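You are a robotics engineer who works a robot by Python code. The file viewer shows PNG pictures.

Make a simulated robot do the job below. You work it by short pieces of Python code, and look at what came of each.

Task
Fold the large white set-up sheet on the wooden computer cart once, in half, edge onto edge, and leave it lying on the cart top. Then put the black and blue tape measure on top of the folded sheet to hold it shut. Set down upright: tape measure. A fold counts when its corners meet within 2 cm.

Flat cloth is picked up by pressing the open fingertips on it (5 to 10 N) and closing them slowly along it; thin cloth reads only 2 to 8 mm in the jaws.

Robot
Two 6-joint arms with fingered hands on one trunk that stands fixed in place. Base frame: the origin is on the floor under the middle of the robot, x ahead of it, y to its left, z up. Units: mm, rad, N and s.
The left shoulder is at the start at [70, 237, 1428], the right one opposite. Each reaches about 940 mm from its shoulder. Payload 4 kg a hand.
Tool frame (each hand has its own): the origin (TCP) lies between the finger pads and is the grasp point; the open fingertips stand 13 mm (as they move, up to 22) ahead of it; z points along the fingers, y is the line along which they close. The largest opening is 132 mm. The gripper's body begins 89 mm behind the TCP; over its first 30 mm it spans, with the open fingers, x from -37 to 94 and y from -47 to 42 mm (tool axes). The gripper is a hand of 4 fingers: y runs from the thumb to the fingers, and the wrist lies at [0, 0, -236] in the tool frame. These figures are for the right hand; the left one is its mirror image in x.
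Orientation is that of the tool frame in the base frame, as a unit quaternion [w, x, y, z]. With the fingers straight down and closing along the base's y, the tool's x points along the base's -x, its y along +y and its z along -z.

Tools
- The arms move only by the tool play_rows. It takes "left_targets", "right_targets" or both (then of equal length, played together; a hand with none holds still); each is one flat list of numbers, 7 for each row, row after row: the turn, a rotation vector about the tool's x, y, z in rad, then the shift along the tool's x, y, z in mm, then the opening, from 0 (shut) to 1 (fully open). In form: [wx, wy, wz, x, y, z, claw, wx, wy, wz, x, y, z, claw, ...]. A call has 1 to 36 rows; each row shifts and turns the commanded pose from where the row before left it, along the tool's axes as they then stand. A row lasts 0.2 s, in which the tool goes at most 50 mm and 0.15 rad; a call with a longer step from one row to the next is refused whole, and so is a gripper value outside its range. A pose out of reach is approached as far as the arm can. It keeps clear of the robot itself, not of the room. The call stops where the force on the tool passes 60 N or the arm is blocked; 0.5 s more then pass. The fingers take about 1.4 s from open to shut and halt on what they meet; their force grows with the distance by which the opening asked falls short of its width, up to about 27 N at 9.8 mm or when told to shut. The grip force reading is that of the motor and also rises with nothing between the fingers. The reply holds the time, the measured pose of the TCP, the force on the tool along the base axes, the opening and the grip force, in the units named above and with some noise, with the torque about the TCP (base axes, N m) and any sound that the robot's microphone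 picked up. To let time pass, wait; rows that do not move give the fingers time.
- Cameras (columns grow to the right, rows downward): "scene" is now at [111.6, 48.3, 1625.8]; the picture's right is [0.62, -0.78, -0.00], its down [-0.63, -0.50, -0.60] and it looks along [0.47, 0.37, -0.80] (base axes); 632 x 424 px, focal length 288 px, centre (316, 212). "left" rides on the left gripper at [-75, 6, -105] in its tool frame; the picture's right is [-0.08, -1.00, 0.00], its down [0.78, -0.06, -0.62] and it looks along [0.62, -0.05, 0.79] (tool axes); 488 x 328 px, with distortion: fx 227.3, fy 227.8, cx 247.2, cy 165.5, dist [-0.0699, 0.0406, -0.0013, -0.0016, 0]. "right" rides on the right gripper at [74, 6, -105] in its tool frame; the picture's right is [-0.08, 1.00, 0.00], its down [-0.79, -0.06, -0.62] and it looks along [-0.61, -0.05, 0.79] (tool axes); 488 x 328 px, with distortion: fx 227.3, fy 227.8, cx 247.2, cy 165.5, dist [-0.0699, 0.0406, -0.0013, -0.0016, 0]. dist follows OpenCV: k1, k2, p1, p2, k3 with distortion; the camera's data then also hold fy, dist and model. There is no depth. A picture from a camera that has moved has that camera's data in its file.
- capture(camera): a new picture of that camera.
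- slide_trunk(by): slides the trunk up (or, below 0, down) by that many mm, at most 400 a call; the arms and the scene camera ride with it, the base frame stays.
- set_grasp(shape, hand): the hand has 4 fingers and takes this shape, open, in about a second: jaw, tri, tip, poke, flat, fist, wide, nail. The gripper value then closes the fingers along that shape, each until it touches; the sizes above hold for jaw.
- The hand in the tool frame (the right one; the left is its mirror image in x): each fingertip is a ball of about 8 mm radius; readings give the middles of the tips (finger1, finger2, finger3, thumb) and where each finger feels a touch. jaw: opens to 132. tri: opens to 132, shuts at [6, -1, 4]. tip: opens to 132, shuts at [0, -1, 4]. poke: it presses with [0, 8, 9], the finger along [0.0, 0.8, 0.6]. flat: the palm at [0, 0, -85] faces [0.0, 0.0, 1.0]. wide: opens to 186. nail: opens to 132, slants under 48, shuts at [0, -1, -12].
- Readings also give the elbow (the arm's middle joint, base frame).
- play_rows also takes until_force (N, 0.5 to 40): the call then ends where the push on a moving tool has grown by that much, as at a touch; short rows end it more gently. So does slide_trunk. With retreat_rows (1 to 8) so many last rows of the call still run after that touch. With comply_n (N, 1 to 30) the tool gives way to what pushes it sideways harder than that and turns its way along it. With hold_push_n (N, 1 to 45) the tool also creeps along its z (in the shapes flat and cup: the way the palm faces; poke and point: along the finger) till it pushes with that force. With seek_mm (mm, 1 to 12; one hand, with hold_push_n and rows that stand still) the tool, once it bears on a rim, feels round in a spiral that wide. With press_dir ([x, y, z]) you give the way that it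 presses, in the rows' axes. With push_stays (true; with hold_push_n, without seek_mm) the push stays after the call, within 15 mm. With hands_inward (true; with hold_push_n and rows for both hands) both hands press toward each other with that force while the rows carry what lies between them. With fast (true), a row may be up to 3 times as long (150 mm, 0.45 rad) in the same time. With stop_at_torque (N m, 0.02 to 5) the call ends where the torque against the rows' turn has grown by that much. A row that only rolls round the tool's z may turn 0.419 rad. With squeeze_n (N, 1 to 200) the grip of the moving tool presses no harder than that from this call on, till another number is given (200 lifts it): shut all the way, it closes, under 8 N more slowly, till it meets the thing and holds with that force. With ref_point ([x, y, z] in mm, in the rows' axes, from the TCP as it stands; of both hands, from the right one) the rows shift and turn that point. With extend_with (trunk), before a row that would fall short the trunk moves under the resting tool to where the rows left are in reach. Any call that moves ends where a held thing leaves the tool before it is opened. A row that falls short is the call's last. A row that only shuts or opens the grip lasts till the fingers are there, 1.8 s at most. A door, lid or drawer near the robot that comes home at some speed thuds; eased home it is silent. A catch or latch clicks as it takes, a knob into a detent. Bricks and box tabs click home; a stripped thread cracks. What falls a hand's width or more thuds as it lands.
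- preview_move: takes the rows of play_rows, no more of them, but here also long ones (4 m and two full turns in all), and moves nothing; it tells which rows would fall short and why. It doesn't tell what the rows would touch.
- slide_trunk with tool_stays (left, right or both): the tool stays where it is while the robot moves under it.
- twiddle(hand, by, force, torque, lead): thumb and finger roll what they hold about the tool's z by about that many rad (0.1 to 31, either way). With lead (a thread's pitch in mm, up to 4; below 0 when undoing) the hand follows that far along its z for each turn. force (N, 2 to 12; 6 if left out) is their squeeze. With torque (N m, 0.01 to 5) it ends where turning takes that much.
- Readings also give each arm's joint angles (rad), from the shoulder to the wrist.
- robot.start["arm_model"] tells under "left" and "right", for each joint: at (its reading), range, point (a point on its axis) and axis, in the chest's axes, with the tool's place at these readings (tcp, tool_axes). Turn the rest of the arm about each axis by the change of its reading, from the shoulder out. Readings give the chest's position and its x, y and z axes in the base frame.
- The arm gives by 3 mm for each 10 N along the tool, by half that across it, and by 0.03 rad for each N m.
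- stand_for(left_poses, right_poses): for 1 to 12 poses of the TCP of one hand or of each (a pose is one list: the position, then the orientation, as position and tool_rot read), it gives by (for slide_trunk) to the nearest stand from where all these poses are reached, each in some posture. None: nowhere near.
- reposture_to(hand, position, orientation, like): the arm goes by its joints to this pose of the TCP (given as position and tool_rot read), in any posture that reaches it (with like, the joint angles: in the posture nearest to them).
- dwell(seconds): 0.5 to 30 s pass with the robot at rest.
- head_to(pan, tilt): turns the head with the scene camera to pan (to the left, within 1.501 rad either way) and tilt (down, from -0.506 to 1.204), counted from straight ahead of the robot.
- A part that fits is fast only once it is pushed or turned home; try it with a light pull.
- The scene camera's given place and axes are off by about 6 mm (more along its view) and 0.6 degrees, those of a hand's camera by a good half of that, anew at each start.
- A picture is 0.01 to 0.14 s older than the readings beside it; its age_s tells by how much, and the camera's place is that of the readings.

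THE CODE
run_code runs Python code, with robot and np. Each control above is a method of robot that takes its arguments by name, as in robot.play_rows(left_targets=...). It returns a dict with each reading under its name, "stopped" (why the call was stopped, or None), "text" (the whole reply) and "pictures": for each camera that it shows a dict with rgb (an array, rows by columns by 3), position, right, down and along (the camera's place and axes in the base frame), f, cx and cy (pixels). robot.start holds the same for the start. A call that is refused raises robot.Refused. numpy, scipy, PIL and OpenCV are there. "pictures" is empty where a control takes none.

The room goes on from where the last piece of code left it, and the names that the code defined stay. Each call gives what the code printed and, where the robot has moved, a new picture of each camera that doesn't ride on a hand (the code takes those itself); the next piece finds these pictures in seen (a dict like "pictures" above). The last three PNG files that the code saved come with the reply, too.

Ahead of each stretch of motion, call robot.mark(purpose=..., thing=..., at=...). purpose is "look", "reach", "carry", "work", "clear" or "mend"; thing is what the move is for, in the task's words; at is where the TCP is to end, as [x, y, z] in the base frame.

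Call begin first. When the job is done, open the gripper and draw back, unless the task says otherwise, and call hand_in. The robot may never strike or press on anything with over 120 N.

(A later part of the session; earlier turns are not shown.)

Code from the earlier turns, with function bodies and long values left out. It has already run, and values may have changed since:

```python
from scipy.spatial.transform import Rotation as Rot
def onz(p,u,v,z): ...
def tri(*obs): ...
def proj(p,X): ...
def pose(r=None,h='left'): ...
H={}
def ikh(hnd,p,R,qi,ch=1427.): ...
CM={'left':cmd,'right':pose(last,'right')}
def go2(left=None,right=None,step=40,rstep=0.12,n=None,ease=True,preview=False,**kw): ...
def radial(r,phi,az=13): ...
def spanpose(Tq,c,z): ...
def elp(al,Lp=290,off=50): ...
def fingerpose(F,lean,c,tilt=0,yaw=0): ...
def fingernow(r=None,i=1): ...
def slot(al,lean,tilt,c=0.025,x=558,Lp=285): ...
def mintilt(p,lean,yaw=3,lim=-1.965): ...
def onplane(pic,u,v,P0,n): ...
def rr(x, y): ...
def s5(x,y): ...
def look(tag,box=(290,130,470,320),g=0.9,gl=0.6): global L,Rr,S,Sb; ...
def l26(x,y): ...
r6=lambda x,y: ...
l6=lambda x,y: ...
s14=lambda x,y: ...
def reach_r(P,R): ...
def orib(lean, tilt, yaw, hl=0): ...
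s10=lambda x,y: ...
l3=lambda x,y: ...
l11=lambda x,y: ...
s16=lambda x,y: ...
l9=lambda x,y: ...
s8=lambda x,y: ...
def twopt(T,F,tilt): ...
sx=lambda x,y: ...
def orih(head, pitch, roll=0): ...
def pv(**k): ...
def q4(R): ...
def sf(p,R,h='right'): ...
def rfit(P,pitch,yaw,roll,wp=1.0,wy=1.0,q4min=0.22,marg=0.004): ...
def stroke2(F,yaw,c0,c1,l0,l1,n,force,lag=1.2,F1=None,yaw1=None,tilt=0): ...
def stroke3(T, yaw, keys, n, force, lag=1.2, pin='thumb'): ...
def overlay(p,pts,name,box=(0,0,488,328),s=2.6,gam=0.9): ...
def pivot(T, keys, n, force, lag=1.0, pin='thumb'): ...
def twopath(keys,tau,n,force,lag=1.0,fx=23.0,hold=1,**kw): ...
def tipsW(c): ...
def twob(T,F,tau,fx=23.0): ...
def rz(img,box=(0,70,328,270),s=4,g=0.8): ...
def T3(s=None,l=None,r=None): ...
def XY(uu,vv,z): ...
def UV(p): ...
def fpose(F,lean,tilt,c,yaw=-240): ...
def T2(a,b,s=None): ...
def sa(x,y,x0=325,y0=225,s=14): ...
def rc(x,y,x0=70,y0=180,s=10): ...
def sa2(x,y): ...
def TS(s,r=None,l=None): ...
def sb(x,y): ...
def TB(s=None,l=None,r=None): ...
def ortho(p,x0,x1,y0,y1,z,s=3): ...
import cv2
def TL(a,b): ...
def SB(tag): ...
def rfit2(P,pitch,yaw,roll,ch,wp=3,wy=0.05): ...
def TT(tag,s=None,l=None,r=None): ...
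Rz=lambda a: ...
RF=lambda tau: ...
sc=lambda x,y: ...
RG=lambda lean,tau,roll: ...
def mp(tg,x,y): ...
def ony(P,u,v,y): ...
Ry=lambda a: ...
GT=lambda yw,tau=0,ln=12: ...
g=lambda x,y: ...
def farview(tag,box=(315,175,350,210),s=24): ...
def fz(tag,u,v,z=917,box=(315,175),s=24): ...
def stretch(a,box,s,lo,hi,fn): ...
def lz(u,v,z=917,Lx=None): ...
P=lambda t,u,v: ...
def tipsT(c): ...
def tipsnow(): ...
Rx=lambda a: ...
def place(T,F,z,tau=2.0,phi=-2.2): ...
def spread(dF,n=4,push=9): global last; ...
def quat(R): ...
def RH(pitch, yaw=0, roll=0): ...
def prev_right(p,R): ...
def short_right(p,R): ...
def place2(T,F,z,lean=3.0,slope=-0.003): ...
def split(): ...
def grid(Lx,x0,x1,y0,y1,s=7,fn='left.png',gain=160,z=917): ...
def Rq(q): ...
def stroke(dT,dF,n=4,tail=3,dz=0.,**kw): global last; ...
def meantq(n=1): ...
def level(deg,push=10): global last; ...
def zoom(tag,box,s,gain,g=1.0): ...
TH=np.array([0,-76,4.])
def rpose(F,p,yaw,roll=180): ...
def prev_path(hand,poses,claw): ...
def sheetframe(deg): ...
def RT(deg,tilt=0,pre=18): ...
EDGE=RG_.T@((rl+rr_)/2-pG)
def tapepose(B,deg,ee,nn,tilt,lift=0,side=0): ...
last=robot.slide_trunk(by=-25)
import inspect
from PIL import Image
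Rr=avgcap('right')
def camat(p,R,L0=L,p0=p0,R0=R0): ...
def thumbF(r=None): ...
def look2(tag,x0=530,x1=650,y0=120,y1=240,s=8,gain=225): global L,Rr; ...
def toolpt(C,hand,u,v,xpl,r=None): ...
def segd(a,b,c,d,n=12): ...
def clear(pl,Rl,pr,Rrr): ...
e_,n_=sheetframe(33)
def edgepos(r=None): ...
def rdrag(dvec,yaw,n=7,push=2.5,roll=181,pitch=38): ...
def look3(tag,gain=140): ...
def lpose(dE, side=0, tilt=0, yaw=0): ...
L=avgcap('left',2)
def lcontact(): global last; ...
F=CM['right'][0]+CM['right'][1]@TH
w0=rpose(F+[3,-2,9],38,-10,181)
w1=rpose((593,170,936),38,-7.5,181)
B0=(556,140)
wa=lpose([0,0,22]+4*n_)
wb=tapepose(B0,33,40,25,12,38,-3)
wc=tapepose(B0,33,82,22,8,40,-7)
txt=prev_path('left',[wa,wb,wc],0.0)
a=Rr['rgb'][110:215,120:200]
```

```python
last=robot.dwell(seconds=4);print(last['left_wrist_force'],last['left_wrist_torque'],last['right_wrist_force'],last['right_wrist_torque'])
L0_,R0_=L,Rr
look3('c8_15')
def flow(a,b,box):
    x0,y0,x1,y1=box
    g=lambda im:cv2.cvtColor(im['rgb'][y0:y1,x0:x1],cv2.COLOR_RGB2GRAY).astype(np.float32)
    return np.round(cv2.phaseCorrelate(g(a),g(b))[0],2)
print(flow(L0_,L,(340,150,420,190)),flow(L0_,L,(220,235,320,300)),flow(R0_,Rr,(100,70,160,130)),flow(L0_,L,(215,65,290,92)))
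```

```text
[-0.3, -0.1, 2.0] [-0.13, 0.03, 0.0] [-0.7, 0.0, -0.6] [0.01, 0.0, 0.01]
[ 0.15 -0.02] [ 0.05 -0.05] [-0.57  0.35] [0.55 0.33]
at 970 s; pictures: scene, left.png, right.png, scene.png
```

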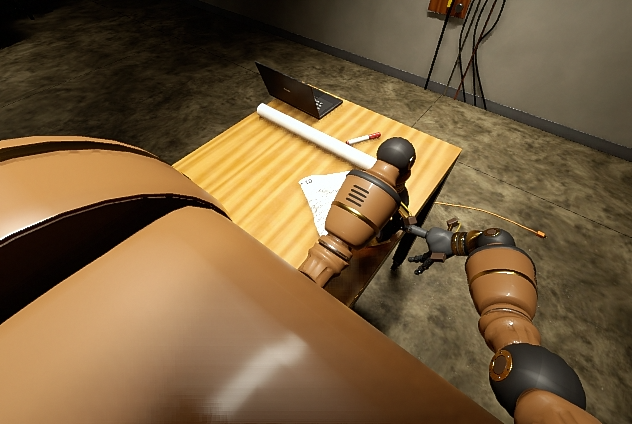

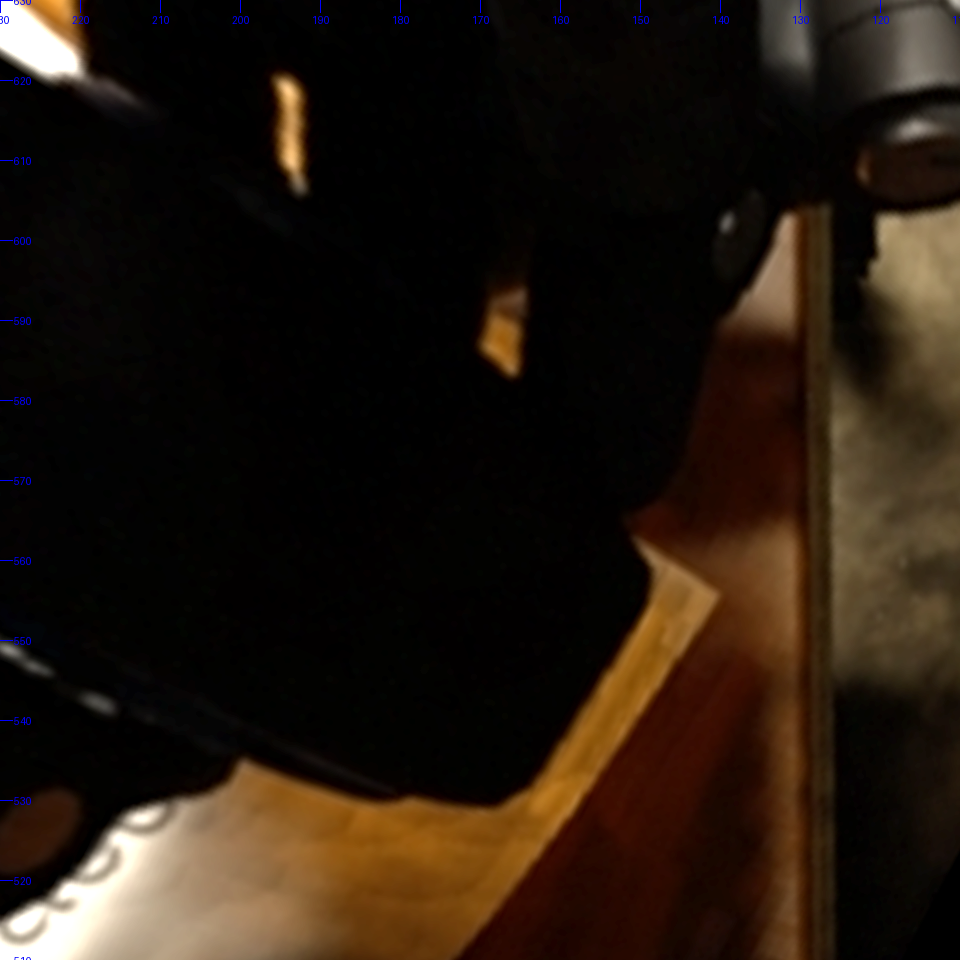

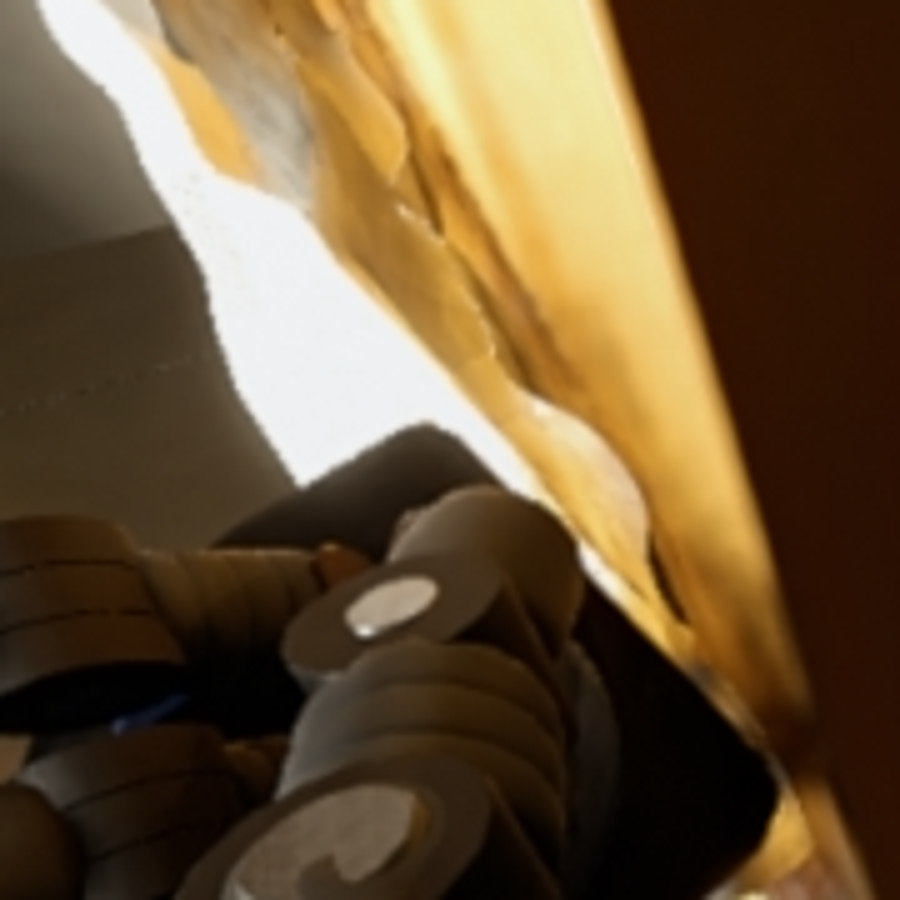

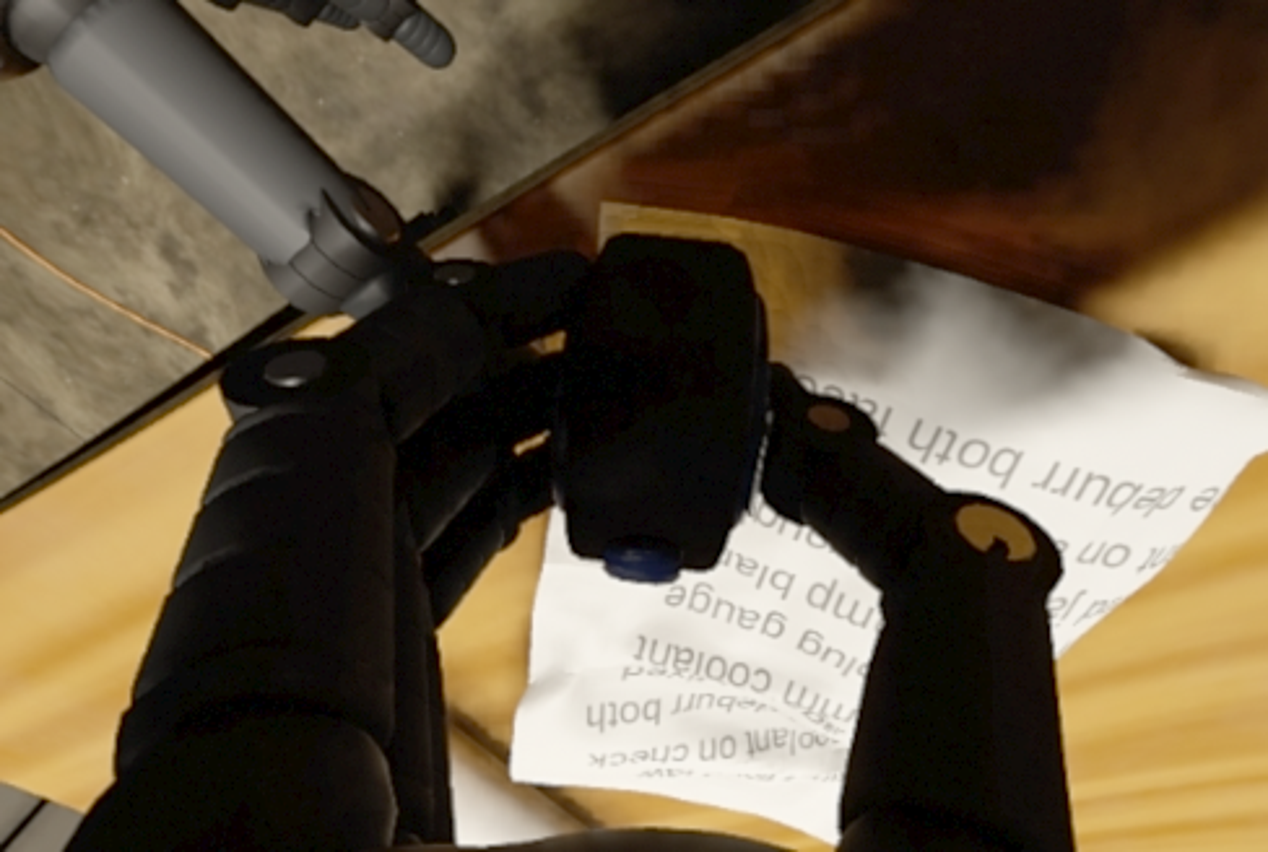

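```python
qL=np.array(last['left_joint angles']);qR=np.array(last['right_joint angles'])
def chk(hand,w,tag=''):
    q,err=ikh(hand,*w,qL if hand=='left' else qR,ch=1403);print(tag,w[0].round(0),'err %.1f'%err,q.round(2),'m %.3f'%(q[1]+0.06+0.3*q[0]))
E=edgepos();print(E,CM['left'][0]+CM['left'][1]@EDGE)
Ec=CM['left'][0]+CM['left'][1]@EDGE
def lp(Exy,z,deg,tilt,side):
    ee,nn=sheetframe(deg);R=Rot.from_rotvec(np.radians(side)*ee).as_matrix()@RT(deg,tilt)
    return np.r_[Exy[:2],z]-R@EDGE,R
A=np.array([581,161,0.])
Tz=Rot.from_euler('z',18,degrees=True).as_matrix()
E2=A+np.array([16,16,0])+Tz@(np.r_[Ec[:2],0]-A);print(E2)
for tilt,side in [(15,2.5),(8,1),(0,0.7),(0,0),(3,0)]:
    chk('left',lp(Ec,915,33,tilt,side),str((tilt,side)))
    chk('left',lp(E2,915,15,tilt,side),'  end')
for F,yaw in [((578,120,940),-14),((556,150,924),-15),((556,150,924),-17),((574,167,924),-11),((592,184,924),-6),((596,191,924),-4.5)]:
    chk('right',rpose(F,38,yaw,181),str((F,yaw)))
```

```text
[544.97 158.65 913.71] [545.37 158.88 910.87]
[563.77 163.97   0.  ]
(15, 2.5) [560. 175. 962.] err 0.0 [ 0.38 -0.12  0.    1.62 -0.04 -1.97 -0.54] m 0.058
  end [573. 184. 962.] err 0.0 [ 0.4  -0.1   0.    1.59 -0.03 -1.94 -0.23] m 0.083
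(8, 1) [562. 180. 959.] err 0.0 [ 0.41 -0.03  0.    1.56  0.18 -1.98 -0.48] m 0.154
  end [573. 190. 959.] err 0.0 [ 0.4  -0.01  0.    1.58  0.2  -1.93 -0.18] m 0.174
(0, 0.7) [565. 185. 955.] err 0.0 [ 0.45  0.05  0.    1.46  0.39 -1.98 -0.44] m 0.246
  end [574. 195. 955.] err 0.0 [ 0.41  0.08  0.    1.52  0.43 -1.9  -0.13] m 0.268
(0, 0) [565. 186. 955.] err 0.0 [ 0.44  0.05  0.    1.47  0.4  -1.98 -0.44] m 0.248
  end [574. 195. 955.] err 0.0 [ 0.4   0.09  0.    1.53  0.43 -1.89 -0.13] m 0.268
(3, 0) [564. 184. 957.] err 0.0 [ 0.43  0.03  0.    1.51  0.33 -1.98 -0.45] m 0.216
  end [573. 193. 957.] err 0.0 [ 0.4   0.06  0.    1.56  0.35 -1.9  -0.14] m 0.234
((578, 120, 940), -14) [589.  71. 883.] err 0.0 [ 0.7  -0.19  0.    0.57  0.76 -1.45  1.31] m 0.078
((556, 150, 924), -15) [568. 101. 867.] err 0.0 [ 0.67 -0.24  0.    0.55  0.73 -1.41  1.3 ] m 0.021
((556, 150, 924), -17) [569. 102. 867.] err 0.0 [ 0.74 -0.24  0.    0.43  0.74 -1.39  1.25] m 0.045
((574, 167, 924), -11) [582. 118. 867.] err 0.0 [ 0.71 -0.26  0.    0.47  0.74 -1.31  1.33] m 0.017
((592, 184, 924), -6) [596. 134. 867.] err 0.0 [ 0.73 -0.28  0.    0.44  0.76 -1.22  1.38] m 0.002
((596, 191, 924), -4.5) [599. 141. 867.] err 0.0 [ 0.73 -0.29  0.    0.44  0.75 -1.19  1.4 ] m -0.008
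at 970 s; pictures: none, as the robot has not moved
```

```python
robot.mark(purpose='work',thing='set-up sheet, turned clear of the paper roll with the tape measure',at=[float(v) for v in lp(E2,915,15,0,0)[0]])
r=go2(right=[(*rpose((592,150,940),38,-9,181),1.0),(*rpose((578,116,942),38,-14,181),1.0)],step=20)
ws=[(*lp(Ec,911.5,33,10,1.6),0.0),(*lp(Ec,912.5,33,5,0.9),0.0),(*lp(Ec,914,33,0,0.4),0.0)]
r=go2(left=ws,n=8)
print(edgepos())
look3('c8_16')
Image.fromarray(Rr['rgb']).resize((int(488*2.6),int(328*2.6)),Image.BICUBIC).save('right.png')
```

```text
t 971.5 stopped None
  position [589.5, 65.6, 883.8]
  tool_rot [-0.43, 0.895, 0.107, -0.058]
  wrist_force [-0.4, 0.1, -0.7]
  wrist_torque [0.0, 0.02, 0.0]
  finger_gap 130.9
  grip_force 0.0
  fingertips [[23.2, 103.5, -12.4], [0.4, 74.2, 5.5], [-23.0, 102.9, -11.8], [-0.5, -75.1, 4.4]]
  joint angles [0.691, -0.188, 0.0, 0.602, 0.75, -1.475, 1.319]
  chest [-0.1, -0.2, 1403.1]
  > left_touch: [[-23.3, 11.6, 3.8], [0.3, 11.9, 4.8], [23.0, 12.1, 4.1], [-0.8, -20.2, 3.5]]
  > right joints allow a turn about the tool's z of: [1.571, -4.189]
t 973.4 stopped None
  position [563.8, 183.9, 955.4]
  tool_rot [0.112, 0.864, 0.477, -0.115]
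  wrist_force [0.5, -1.0, 0.5]
  wrist_torque [0.0, 0.01, 0.0]
  finger_gap 28.0
  grip_force 27.0
  fingertips [[-23.2, 17.3, 5.2], [-0.3, 16.5, 5.0], [22.7, 18.5, 5.3], [-0.2, -25.6, 2.9]]
  joint angles [0.449, 0.045, 0.0, 1.468, 0.38, -1.99, -0.44]
  chest [0.4, -0.1, 1403.1]
  > left_touch: [[-23.5, 12.2, 5.5], [0.4, 12.2, 4.9], [23.4, 12.4, 4.1], [-0.4, -20.5, 4.9]]
  > left joints allow a turn about the tool's z of: [2.443, -3.316]
[543.74 157.65 915.32]
at 973 s; pictures: scene, left.png, scene.png, right.png
```

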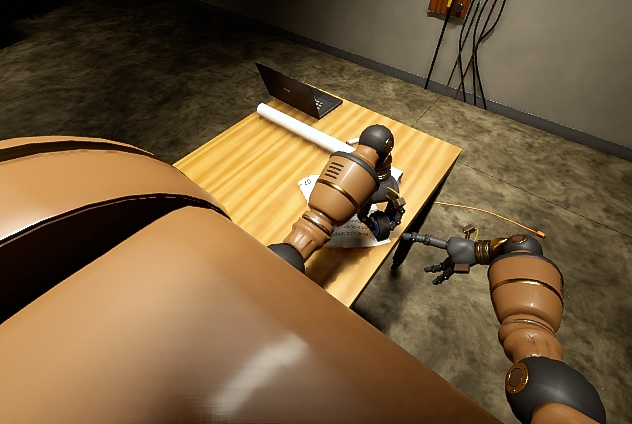

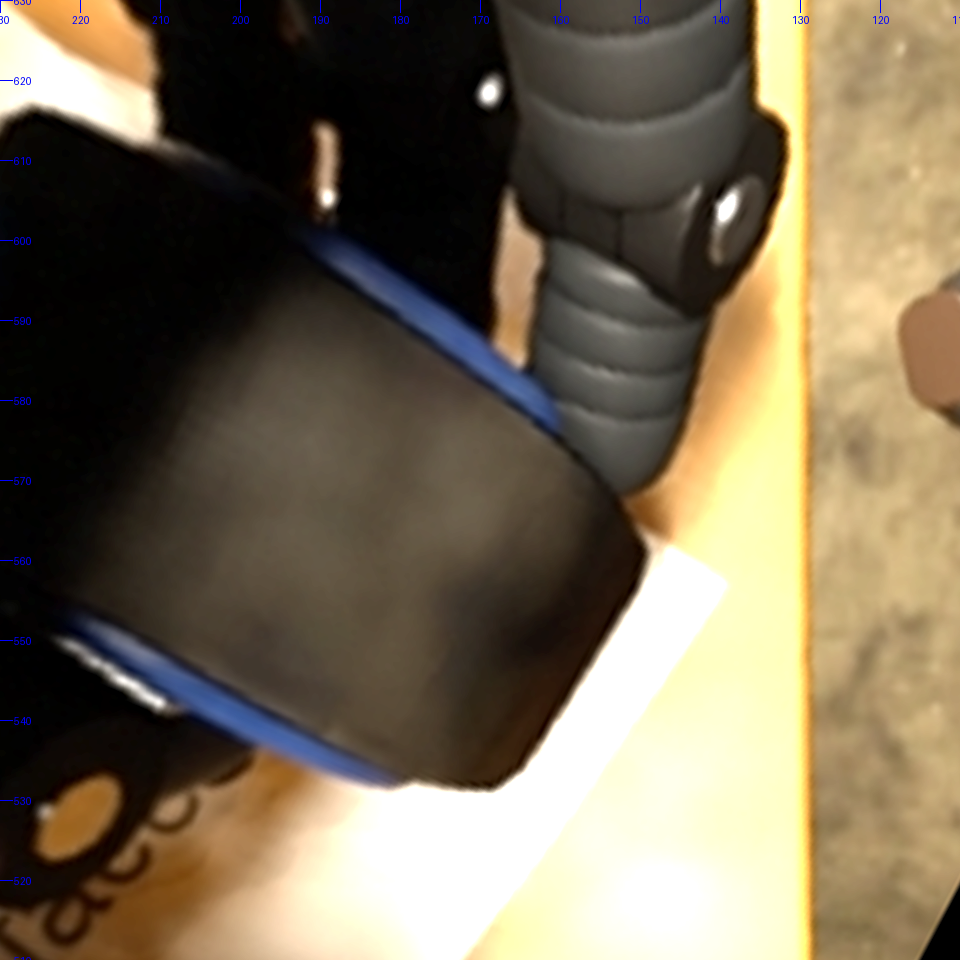

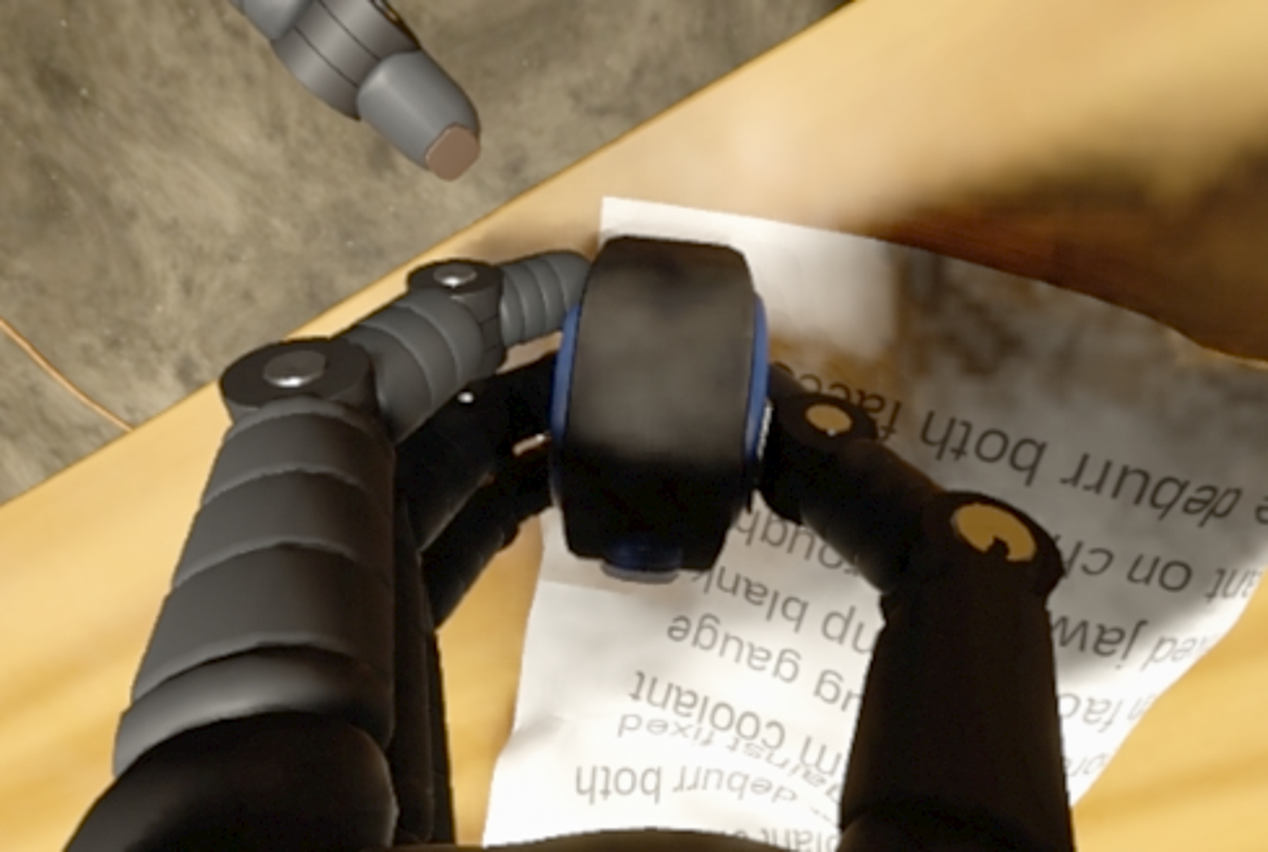

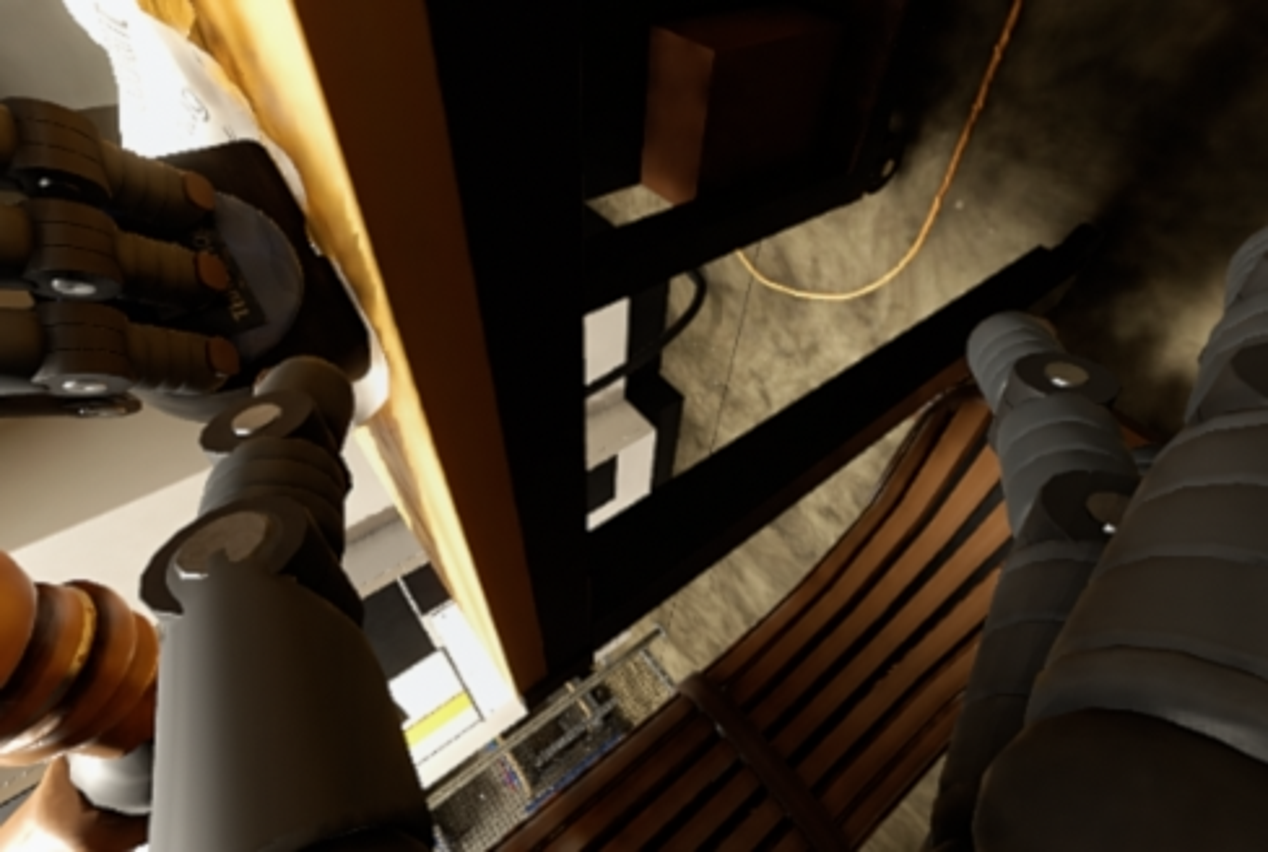

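```python
Ec=CM['left'][0]+CM['left'][1]@EDGE
ws=[]
for s in (0.34,0.67,1.0):
    Tz=Rot.from_euler('z',18*s,degrees=True).as_matrix()
    E2=A+np.array([17,13,0])*s+Tz@(np.r_[Ec[:2],0]-A)
    ws.append((*lp(E2,913.2,33-18*s,0,0.2),0.0))
r=go2(left=ws,n=10)
print(edgepos())
look3('c8_17',gain=230)
Image.fromarray(Rr['rgb']).resize((int(488*2.6),int(328*2.6)),Image.BICUBIC).save('right.png')
```

```text
t 975.7 stopped None
  position [574.8, 191.6, 954.1]
  tool_rot [0.133, 0.777, 0.607, -0.094]
  wrist_force [0.5, -1.3, 4.2]
  wrist_torque [-0.03, 0.05, 0.0]
  finger_gap 28.0
  grip_force 26.7
  fingertips [[-22.8, 18.1, 4.6], [0.4, 18.3, 5.7], [22.7, 18.5, 5.3], [-0.2, -25.6, 2.9]]
  joint angles [0.408, 0.077, 0.0, 1.524, 0.421, -1.899, -0.131]
  chest [-0.0, -0.5, 1403.2]
  > left_touch: [[-23.3, 12.1, 4.9], [0.6, 12.1, 5.0], [23.2, 11.4, 3.7], [-0.4, -19.1, 3.0]]
  > left joints allow a turn about the tool's z of: [2.793, -3.142]
[564.3  160.2  914.08]
at 976 s; pictures: scene, left.png, scene.png, right.png
```

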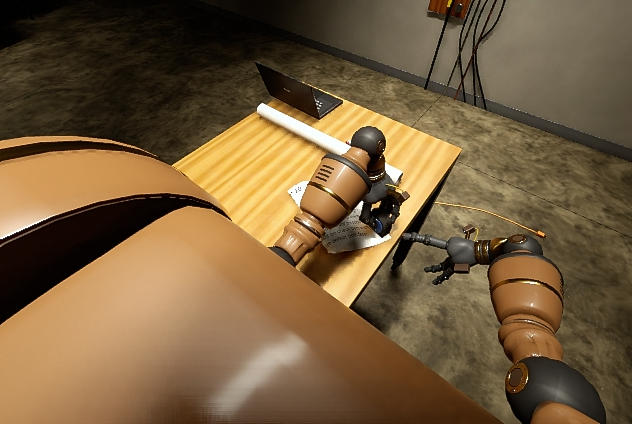

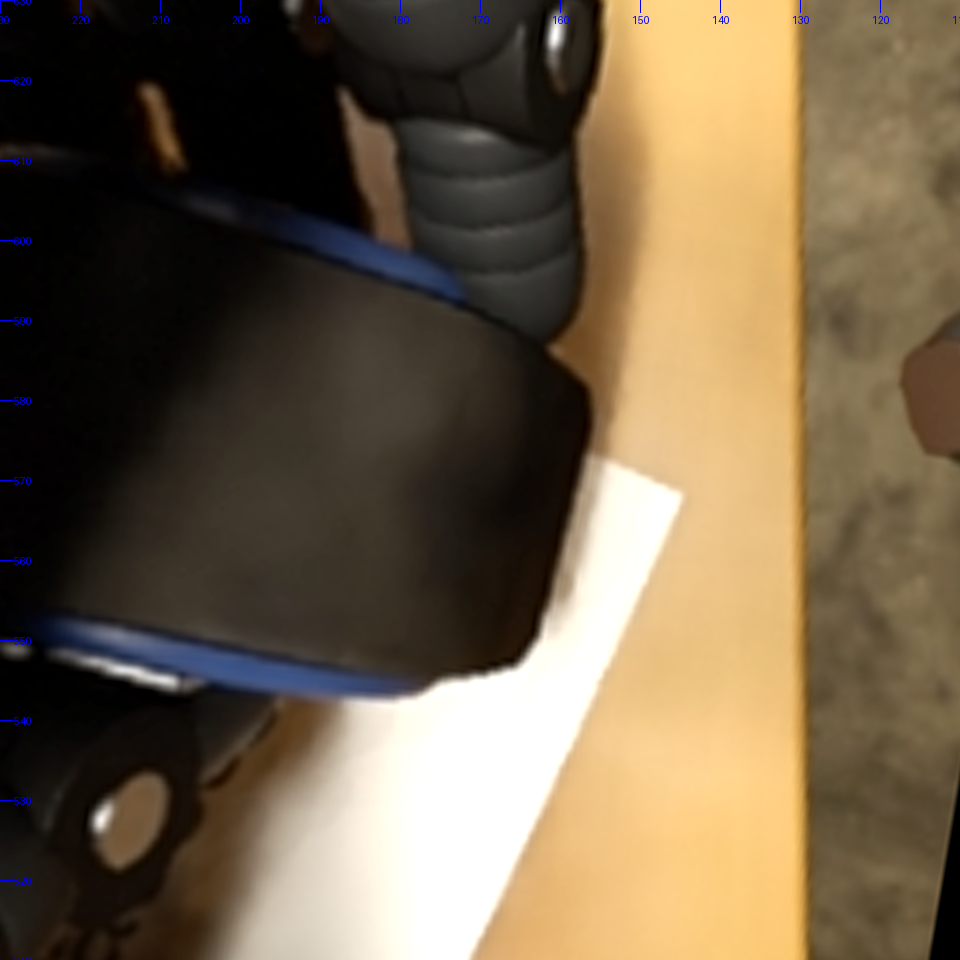

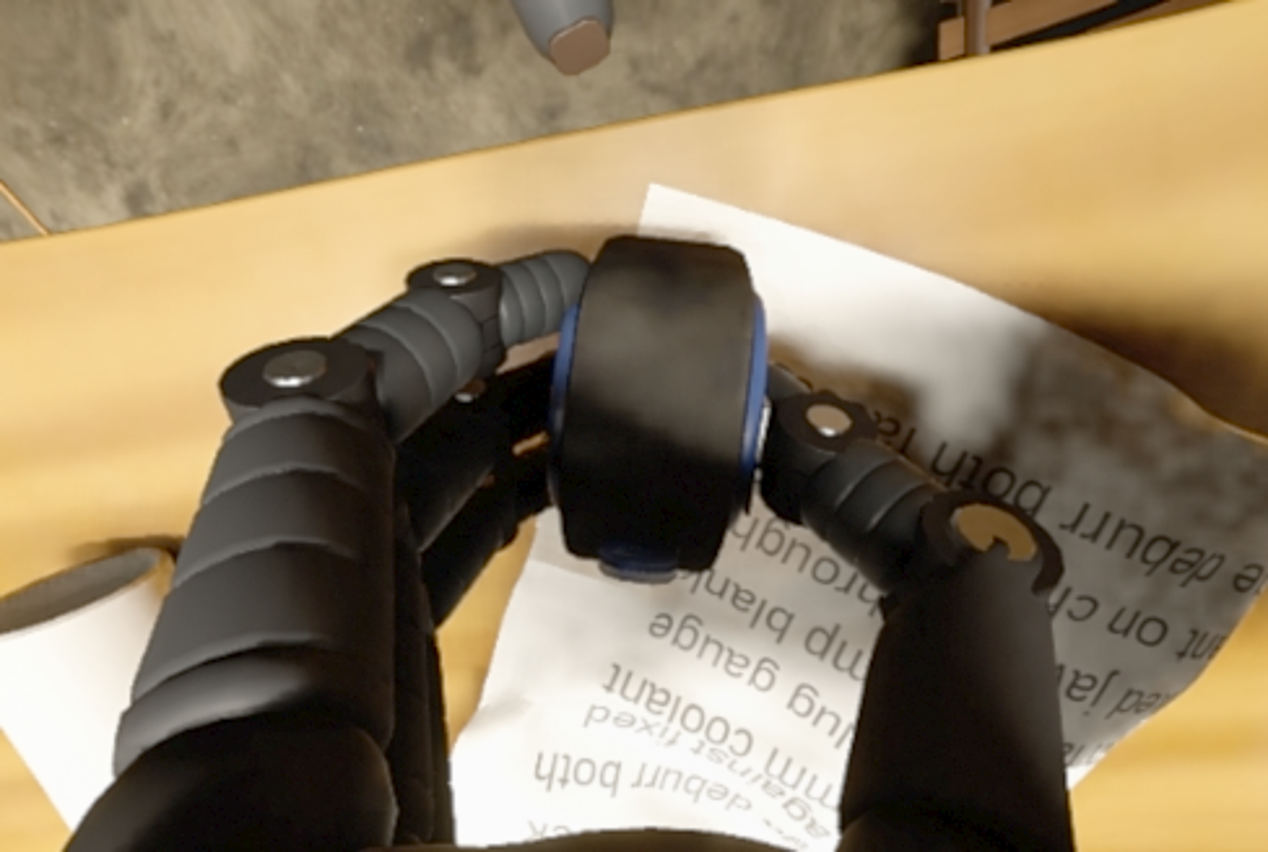

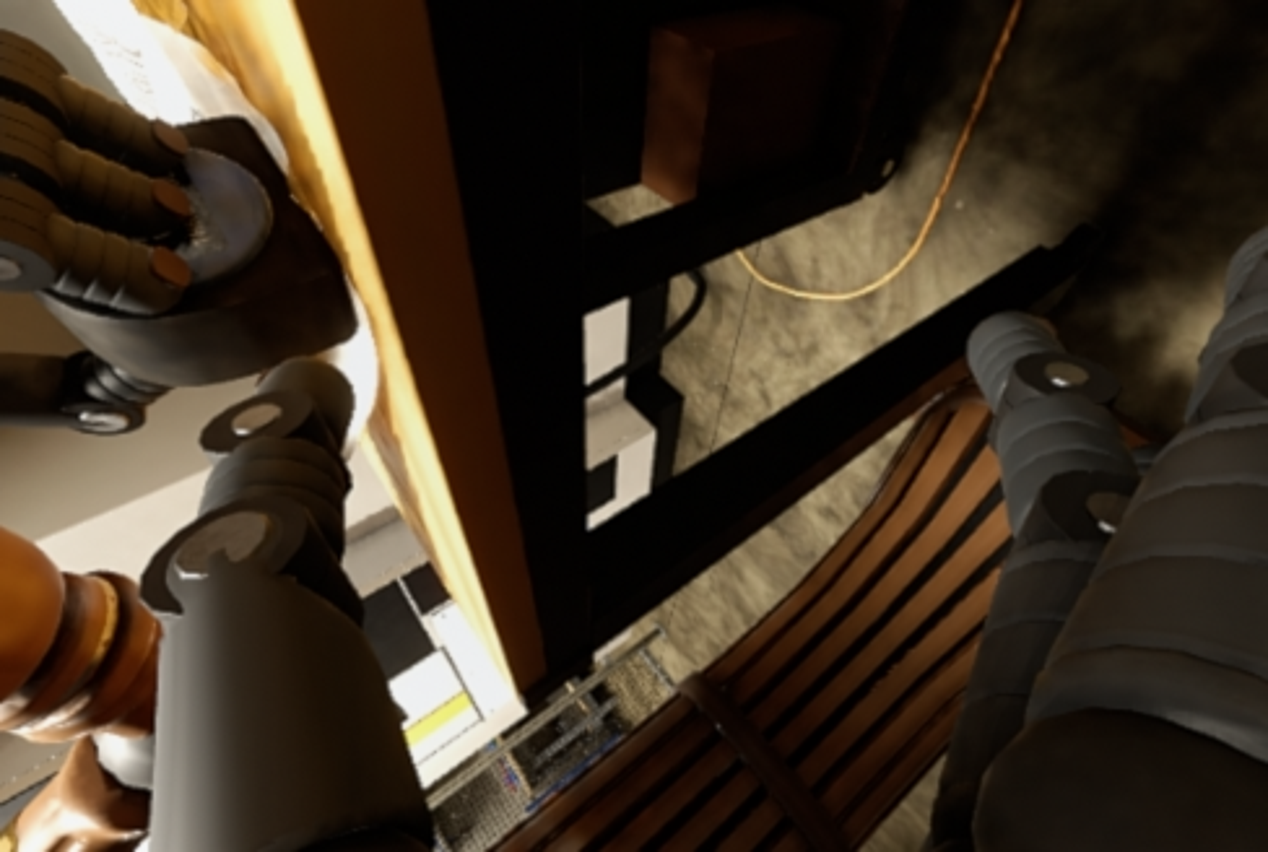

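```python
Ec=CM['left'][0]+CM['left'][1]@EDGE
A=np.array([588.,171,0])
Tz=Rot.from_euler('z',8,degrees=True).as_matrix()
E2=A+np.array([1,3,0])+Tz@(np.r_[Ec[:2],0]-A)
w1=lp(E2,913.8,7,0,0.2)
w2=lp(E2+[1,2,0],940,8,4,-2)
w3=lp(np.array([612,215.]),950,20,8,-3)
for w in (w1,w2,w3): chk('left',w)
txt=prev_path('left',[w1,w2,w3],0.0);print(txt)
if 'every row' in txt:
    r=go2(left=[(*w1,0.0)],n=5)
    robot.mark(purpose='work',thing='set-up sheet, lower strip pinned with the tape measure',at=[float(v) for v in lp(np.array([615,205.]),915,20,6,-2)[0]])
    r=go2(left=[(*w2,0.0),(*w3,0.0)],step=18)
    look2('c8_18',530,650,120,240)
    Image.fromarray(L['rgb']).resize((int(488*2.6),int(328*2.6)),Image.BICUBIC).save('scene.png')
    print(edgepos())
```

```text
[573. 193. 954.] err 0.0 [ 0.37  0.08  0.    1.57  0.42 -1.86  0.01] m 0.253
 [573. 193. 982.] err 0.0 [ 0.38  0.05  0.    1.67  0.33 -1.92 -0.01] m 0.220
 [621. 241. 994.] err 0.0 [ 0.53  0.13  0.    1.46  0.35 -1.9  -0.27] m 0.348
every row is in reach
t 977.1 stopped None
  position [574.3, 193.1, 954.3]
  tool_rot [0.138, 0.734, 0.66, -0.084]
  wrist_force [0.4, 0.3, 2.0]
  wrist_torque [0.02, 0.03, -0.04]
  finger_gap 28.0
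  grip_force 27.0
  fingertips [[-22.8, 18.1, 4.6], [0.4, 18.3, 5.7], [22.7, 18.5, 5.3], [-0.2, -25.6, 2.9]]
  joint angles [0.377, 0.079, 0.0, 1.573, 0.414, -1.871, 0.007]
  chest [0.2, -0.3, 1403.1]
  > left_touch: [[-23.1, 11.5, 4.6], [-0.5, 11.4, 4.7], [23.0, 11.9, 3.6], [0.1, -20.0, 3.3]]
  > left joints allow a turn about the tool's z of: [2.967, -2.967]
t 979.2 stopped None
  position [621.3, 240.3, 994.5]
  tool_rot [0.112, 0.812, 0.571, -0.027]
  wrist_force [0.5, -0.6, -3.1]
  wrist_torque [-0.02, -0.04, 0.0]
  finger_gap 28.0
  grip_force 26.8
  fingertips [[-22.8, 18.1, 4.6], [0.4, 18.3, 5.7], [22.7, 18.5, 5.3], [-0.2, -25.6, 2.9]]
  joint angles [0.529, 0.127, 0.0, 1.47, 0.349, -1.906, -0.272]
  chest [0.9, 1.0, 1401.7]
  > left_touch: [[-23.5, 11.7, 5.1], [-0.3, 11.5, 5.3], [22.4, 12.4, 3.7], [0.1, -19.2, 2.9]]
  > left joints allow a turn about the tool's z of: [2.618, -3.142]
[612.39 214.66 950.21]
at 979 s; pictures: scene, left.png, right.png, scene.png
```

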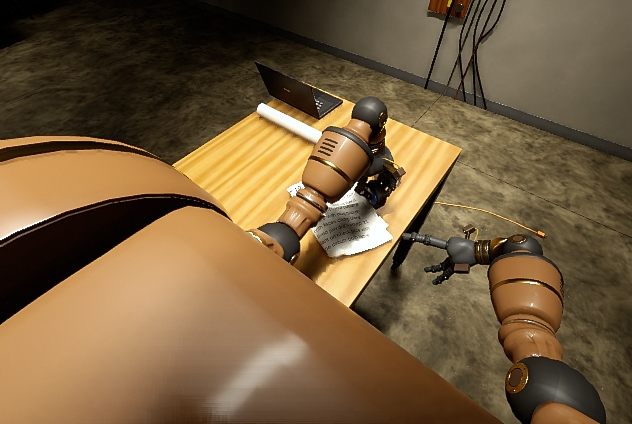

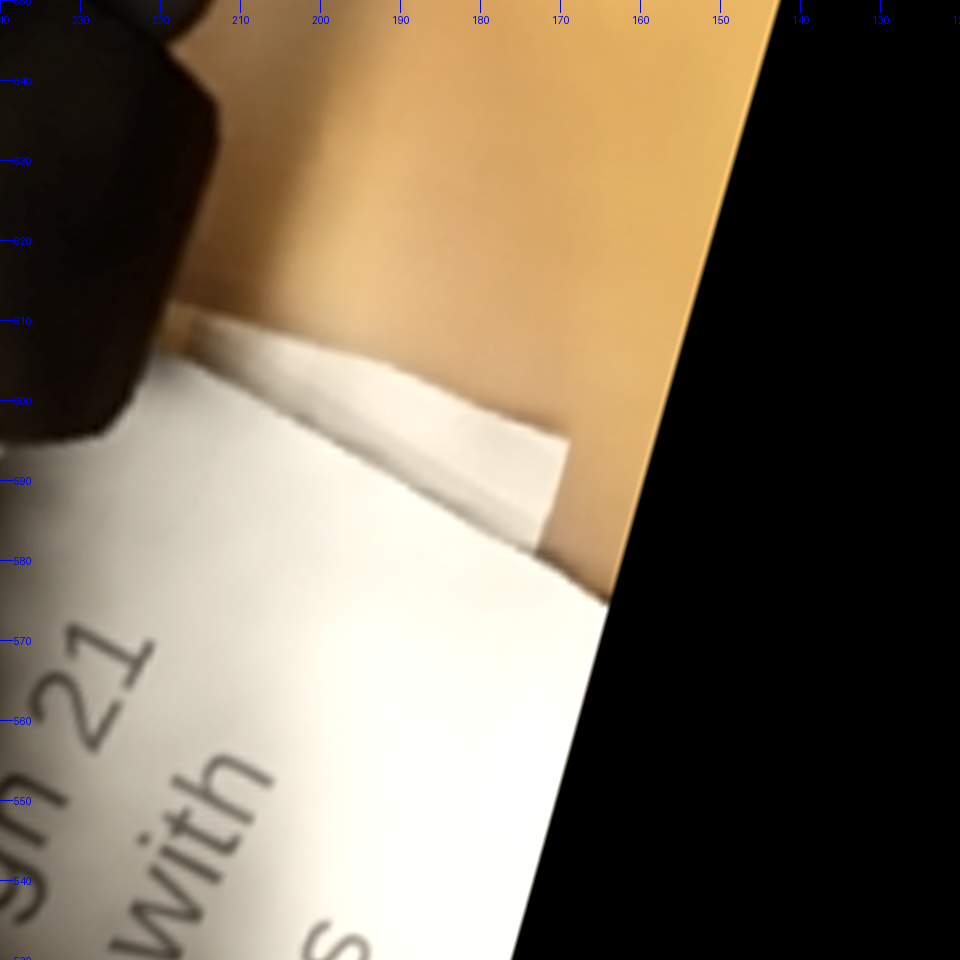

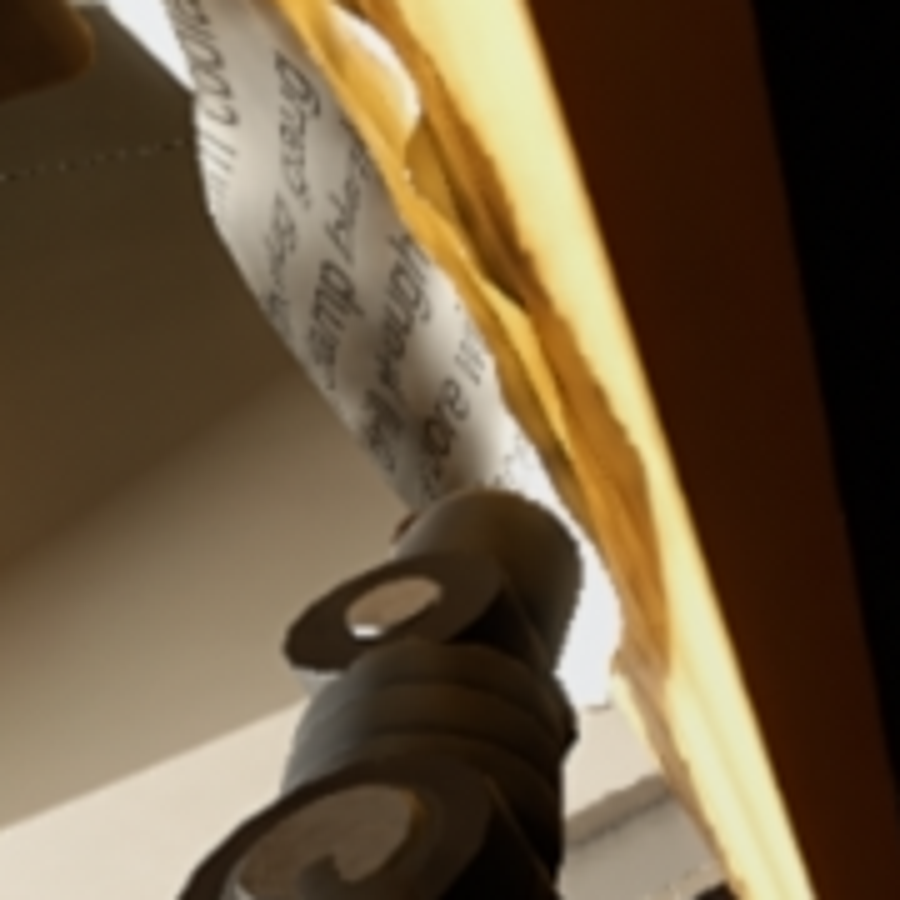

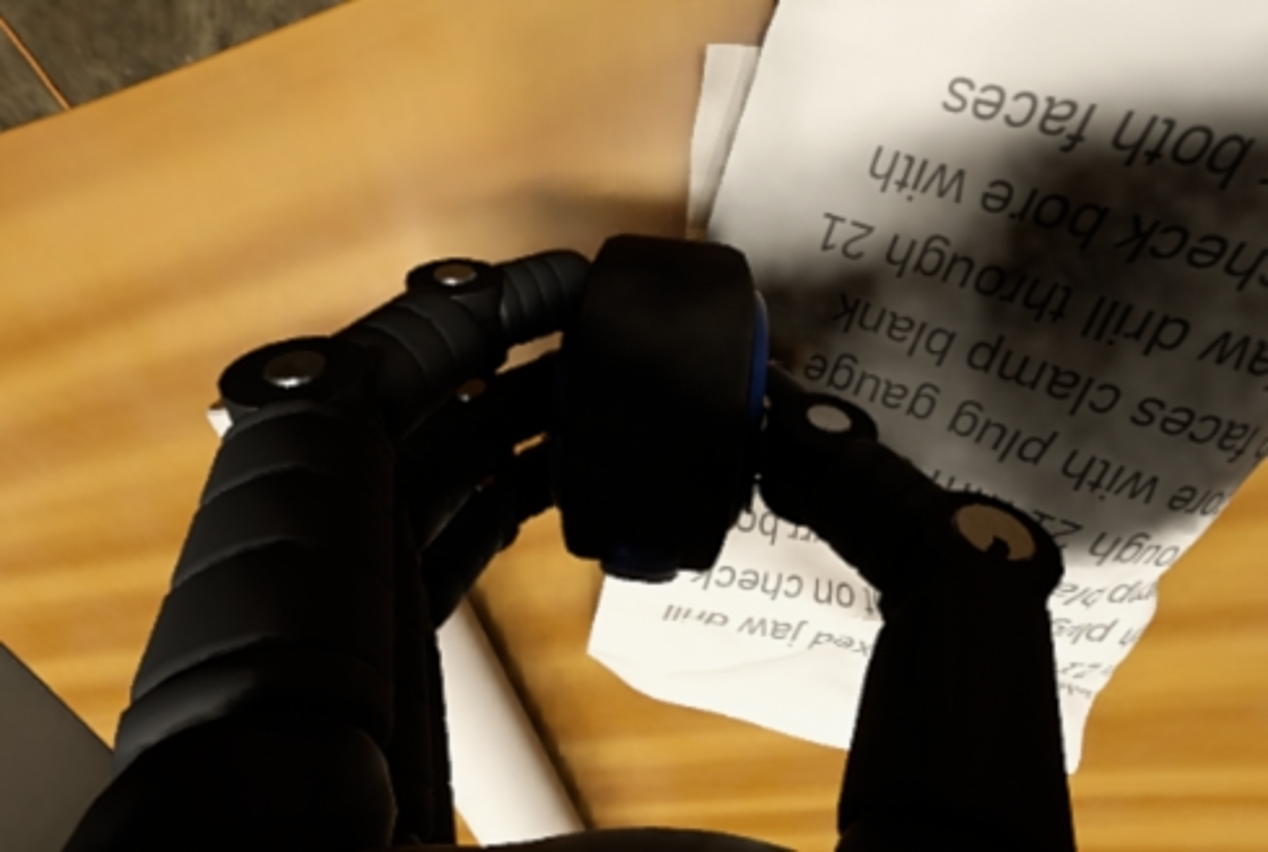

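```python
print('header',lz(587,652,922))
w=lp(np.array([606,181.]),948,28,2,-3);chk('left',w)
wr=rpose((556,122,940),38,-18,181);chk('right',wr)
print(prev_path('left',[w],0.0),prev_path('right',[wr],1.0))
r=go2(left=[(*w,0.0)],right=[(*wr,1.0)],step=15)
look2('c8_19',520,640,110,230)
Image.fromarray(L['rgb']).resize((int(488*2.6),int(328*2.6)),Image.BICUBIC).save('scene.png')
print(edgepos(),thumbF())
```

```text
header [696.37 385.72 922.  ]
 [620. 209. 989.] err 0.0 [ 0.57  0.1   0.    1.36  0.43 -1.92 -0.38] m 0.333
 [570.  74. 883.] err 0.0 [ 0.67 -0.21  0.    0.62  0.73 -1.51  1.29] m 0.056
every row is in reach every row is in reach
t 980.6 stopped None
  position [620.0, 209.0, 990.1]
  tool_rot [0.137, 0.844, 0.511, -0.083]
  wrist_force [0.5, 0.4, -2.1]
  wrist_torque [-0.06, -0.01, 0.0]
  finger_gap 28.0
  grip_force 26.9
  fingertips [[-22.8, 18.1, 4.6], [0.4, 18.3, 5.7], [22.7, 18.5, 5.3], [-0.2, -25.6, 2.9]]
  joint angles [0.572, 0.101, 0.0, 1.365, 0.435, -1.923, -0.38]
  chest [0.9, 1.0, 1401.7]
  > left_touch: [[-23.2, 11.6, 4.8], [-0.7, 12.1, 5.2], [23.4, 11.9, 3.6], [0.2, -20.7, 3.3]]
  > left joints allow a turn about the tool's z of: [2.618, -3.316]
  > right joints allow a turn about the tool's z of: [1.571, -4.189]
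t 980.6 stopped None
  position [571.6, 73.5, 880.6]
  tool_rot [-0.428, 0.891, 0.133, -0.071]
  wrist_force [-0.5, -0.8, 0.5]
  wrist_torque [0.0, 0.01, 0.0]
  finger_gap 130.9
  grip_force 0.1
  fingertips [[23.2, 103.5, -12.4], [0.4, 74.2, 5.5], [-23.0, 102.9, -11.8], [-0.5, -75.1, 4.4]]
  joint angles [0.658, -0.208, 0.0, 0.646, 0.719, -1.524, 1.3]
  chest [0.9, 1.0, 1401.7]
  > left_touch: [[-23.2, 11.6, 4.8], [-0.7, 12.1, 5.2], [23.4, 11.9, 3.6], [0.2, -20.7, 3.3]]
  > left joints allow a turn about the tool's z of: [2.618, -3.316]
  > right joints allow a turn about the tool's z of: [1.571, -4.189]
[605.14 180.78 949.1 ] [556.83 121.55 936.57]
at 981 s; pictures: scene, left.png, right.png, scene.png
```

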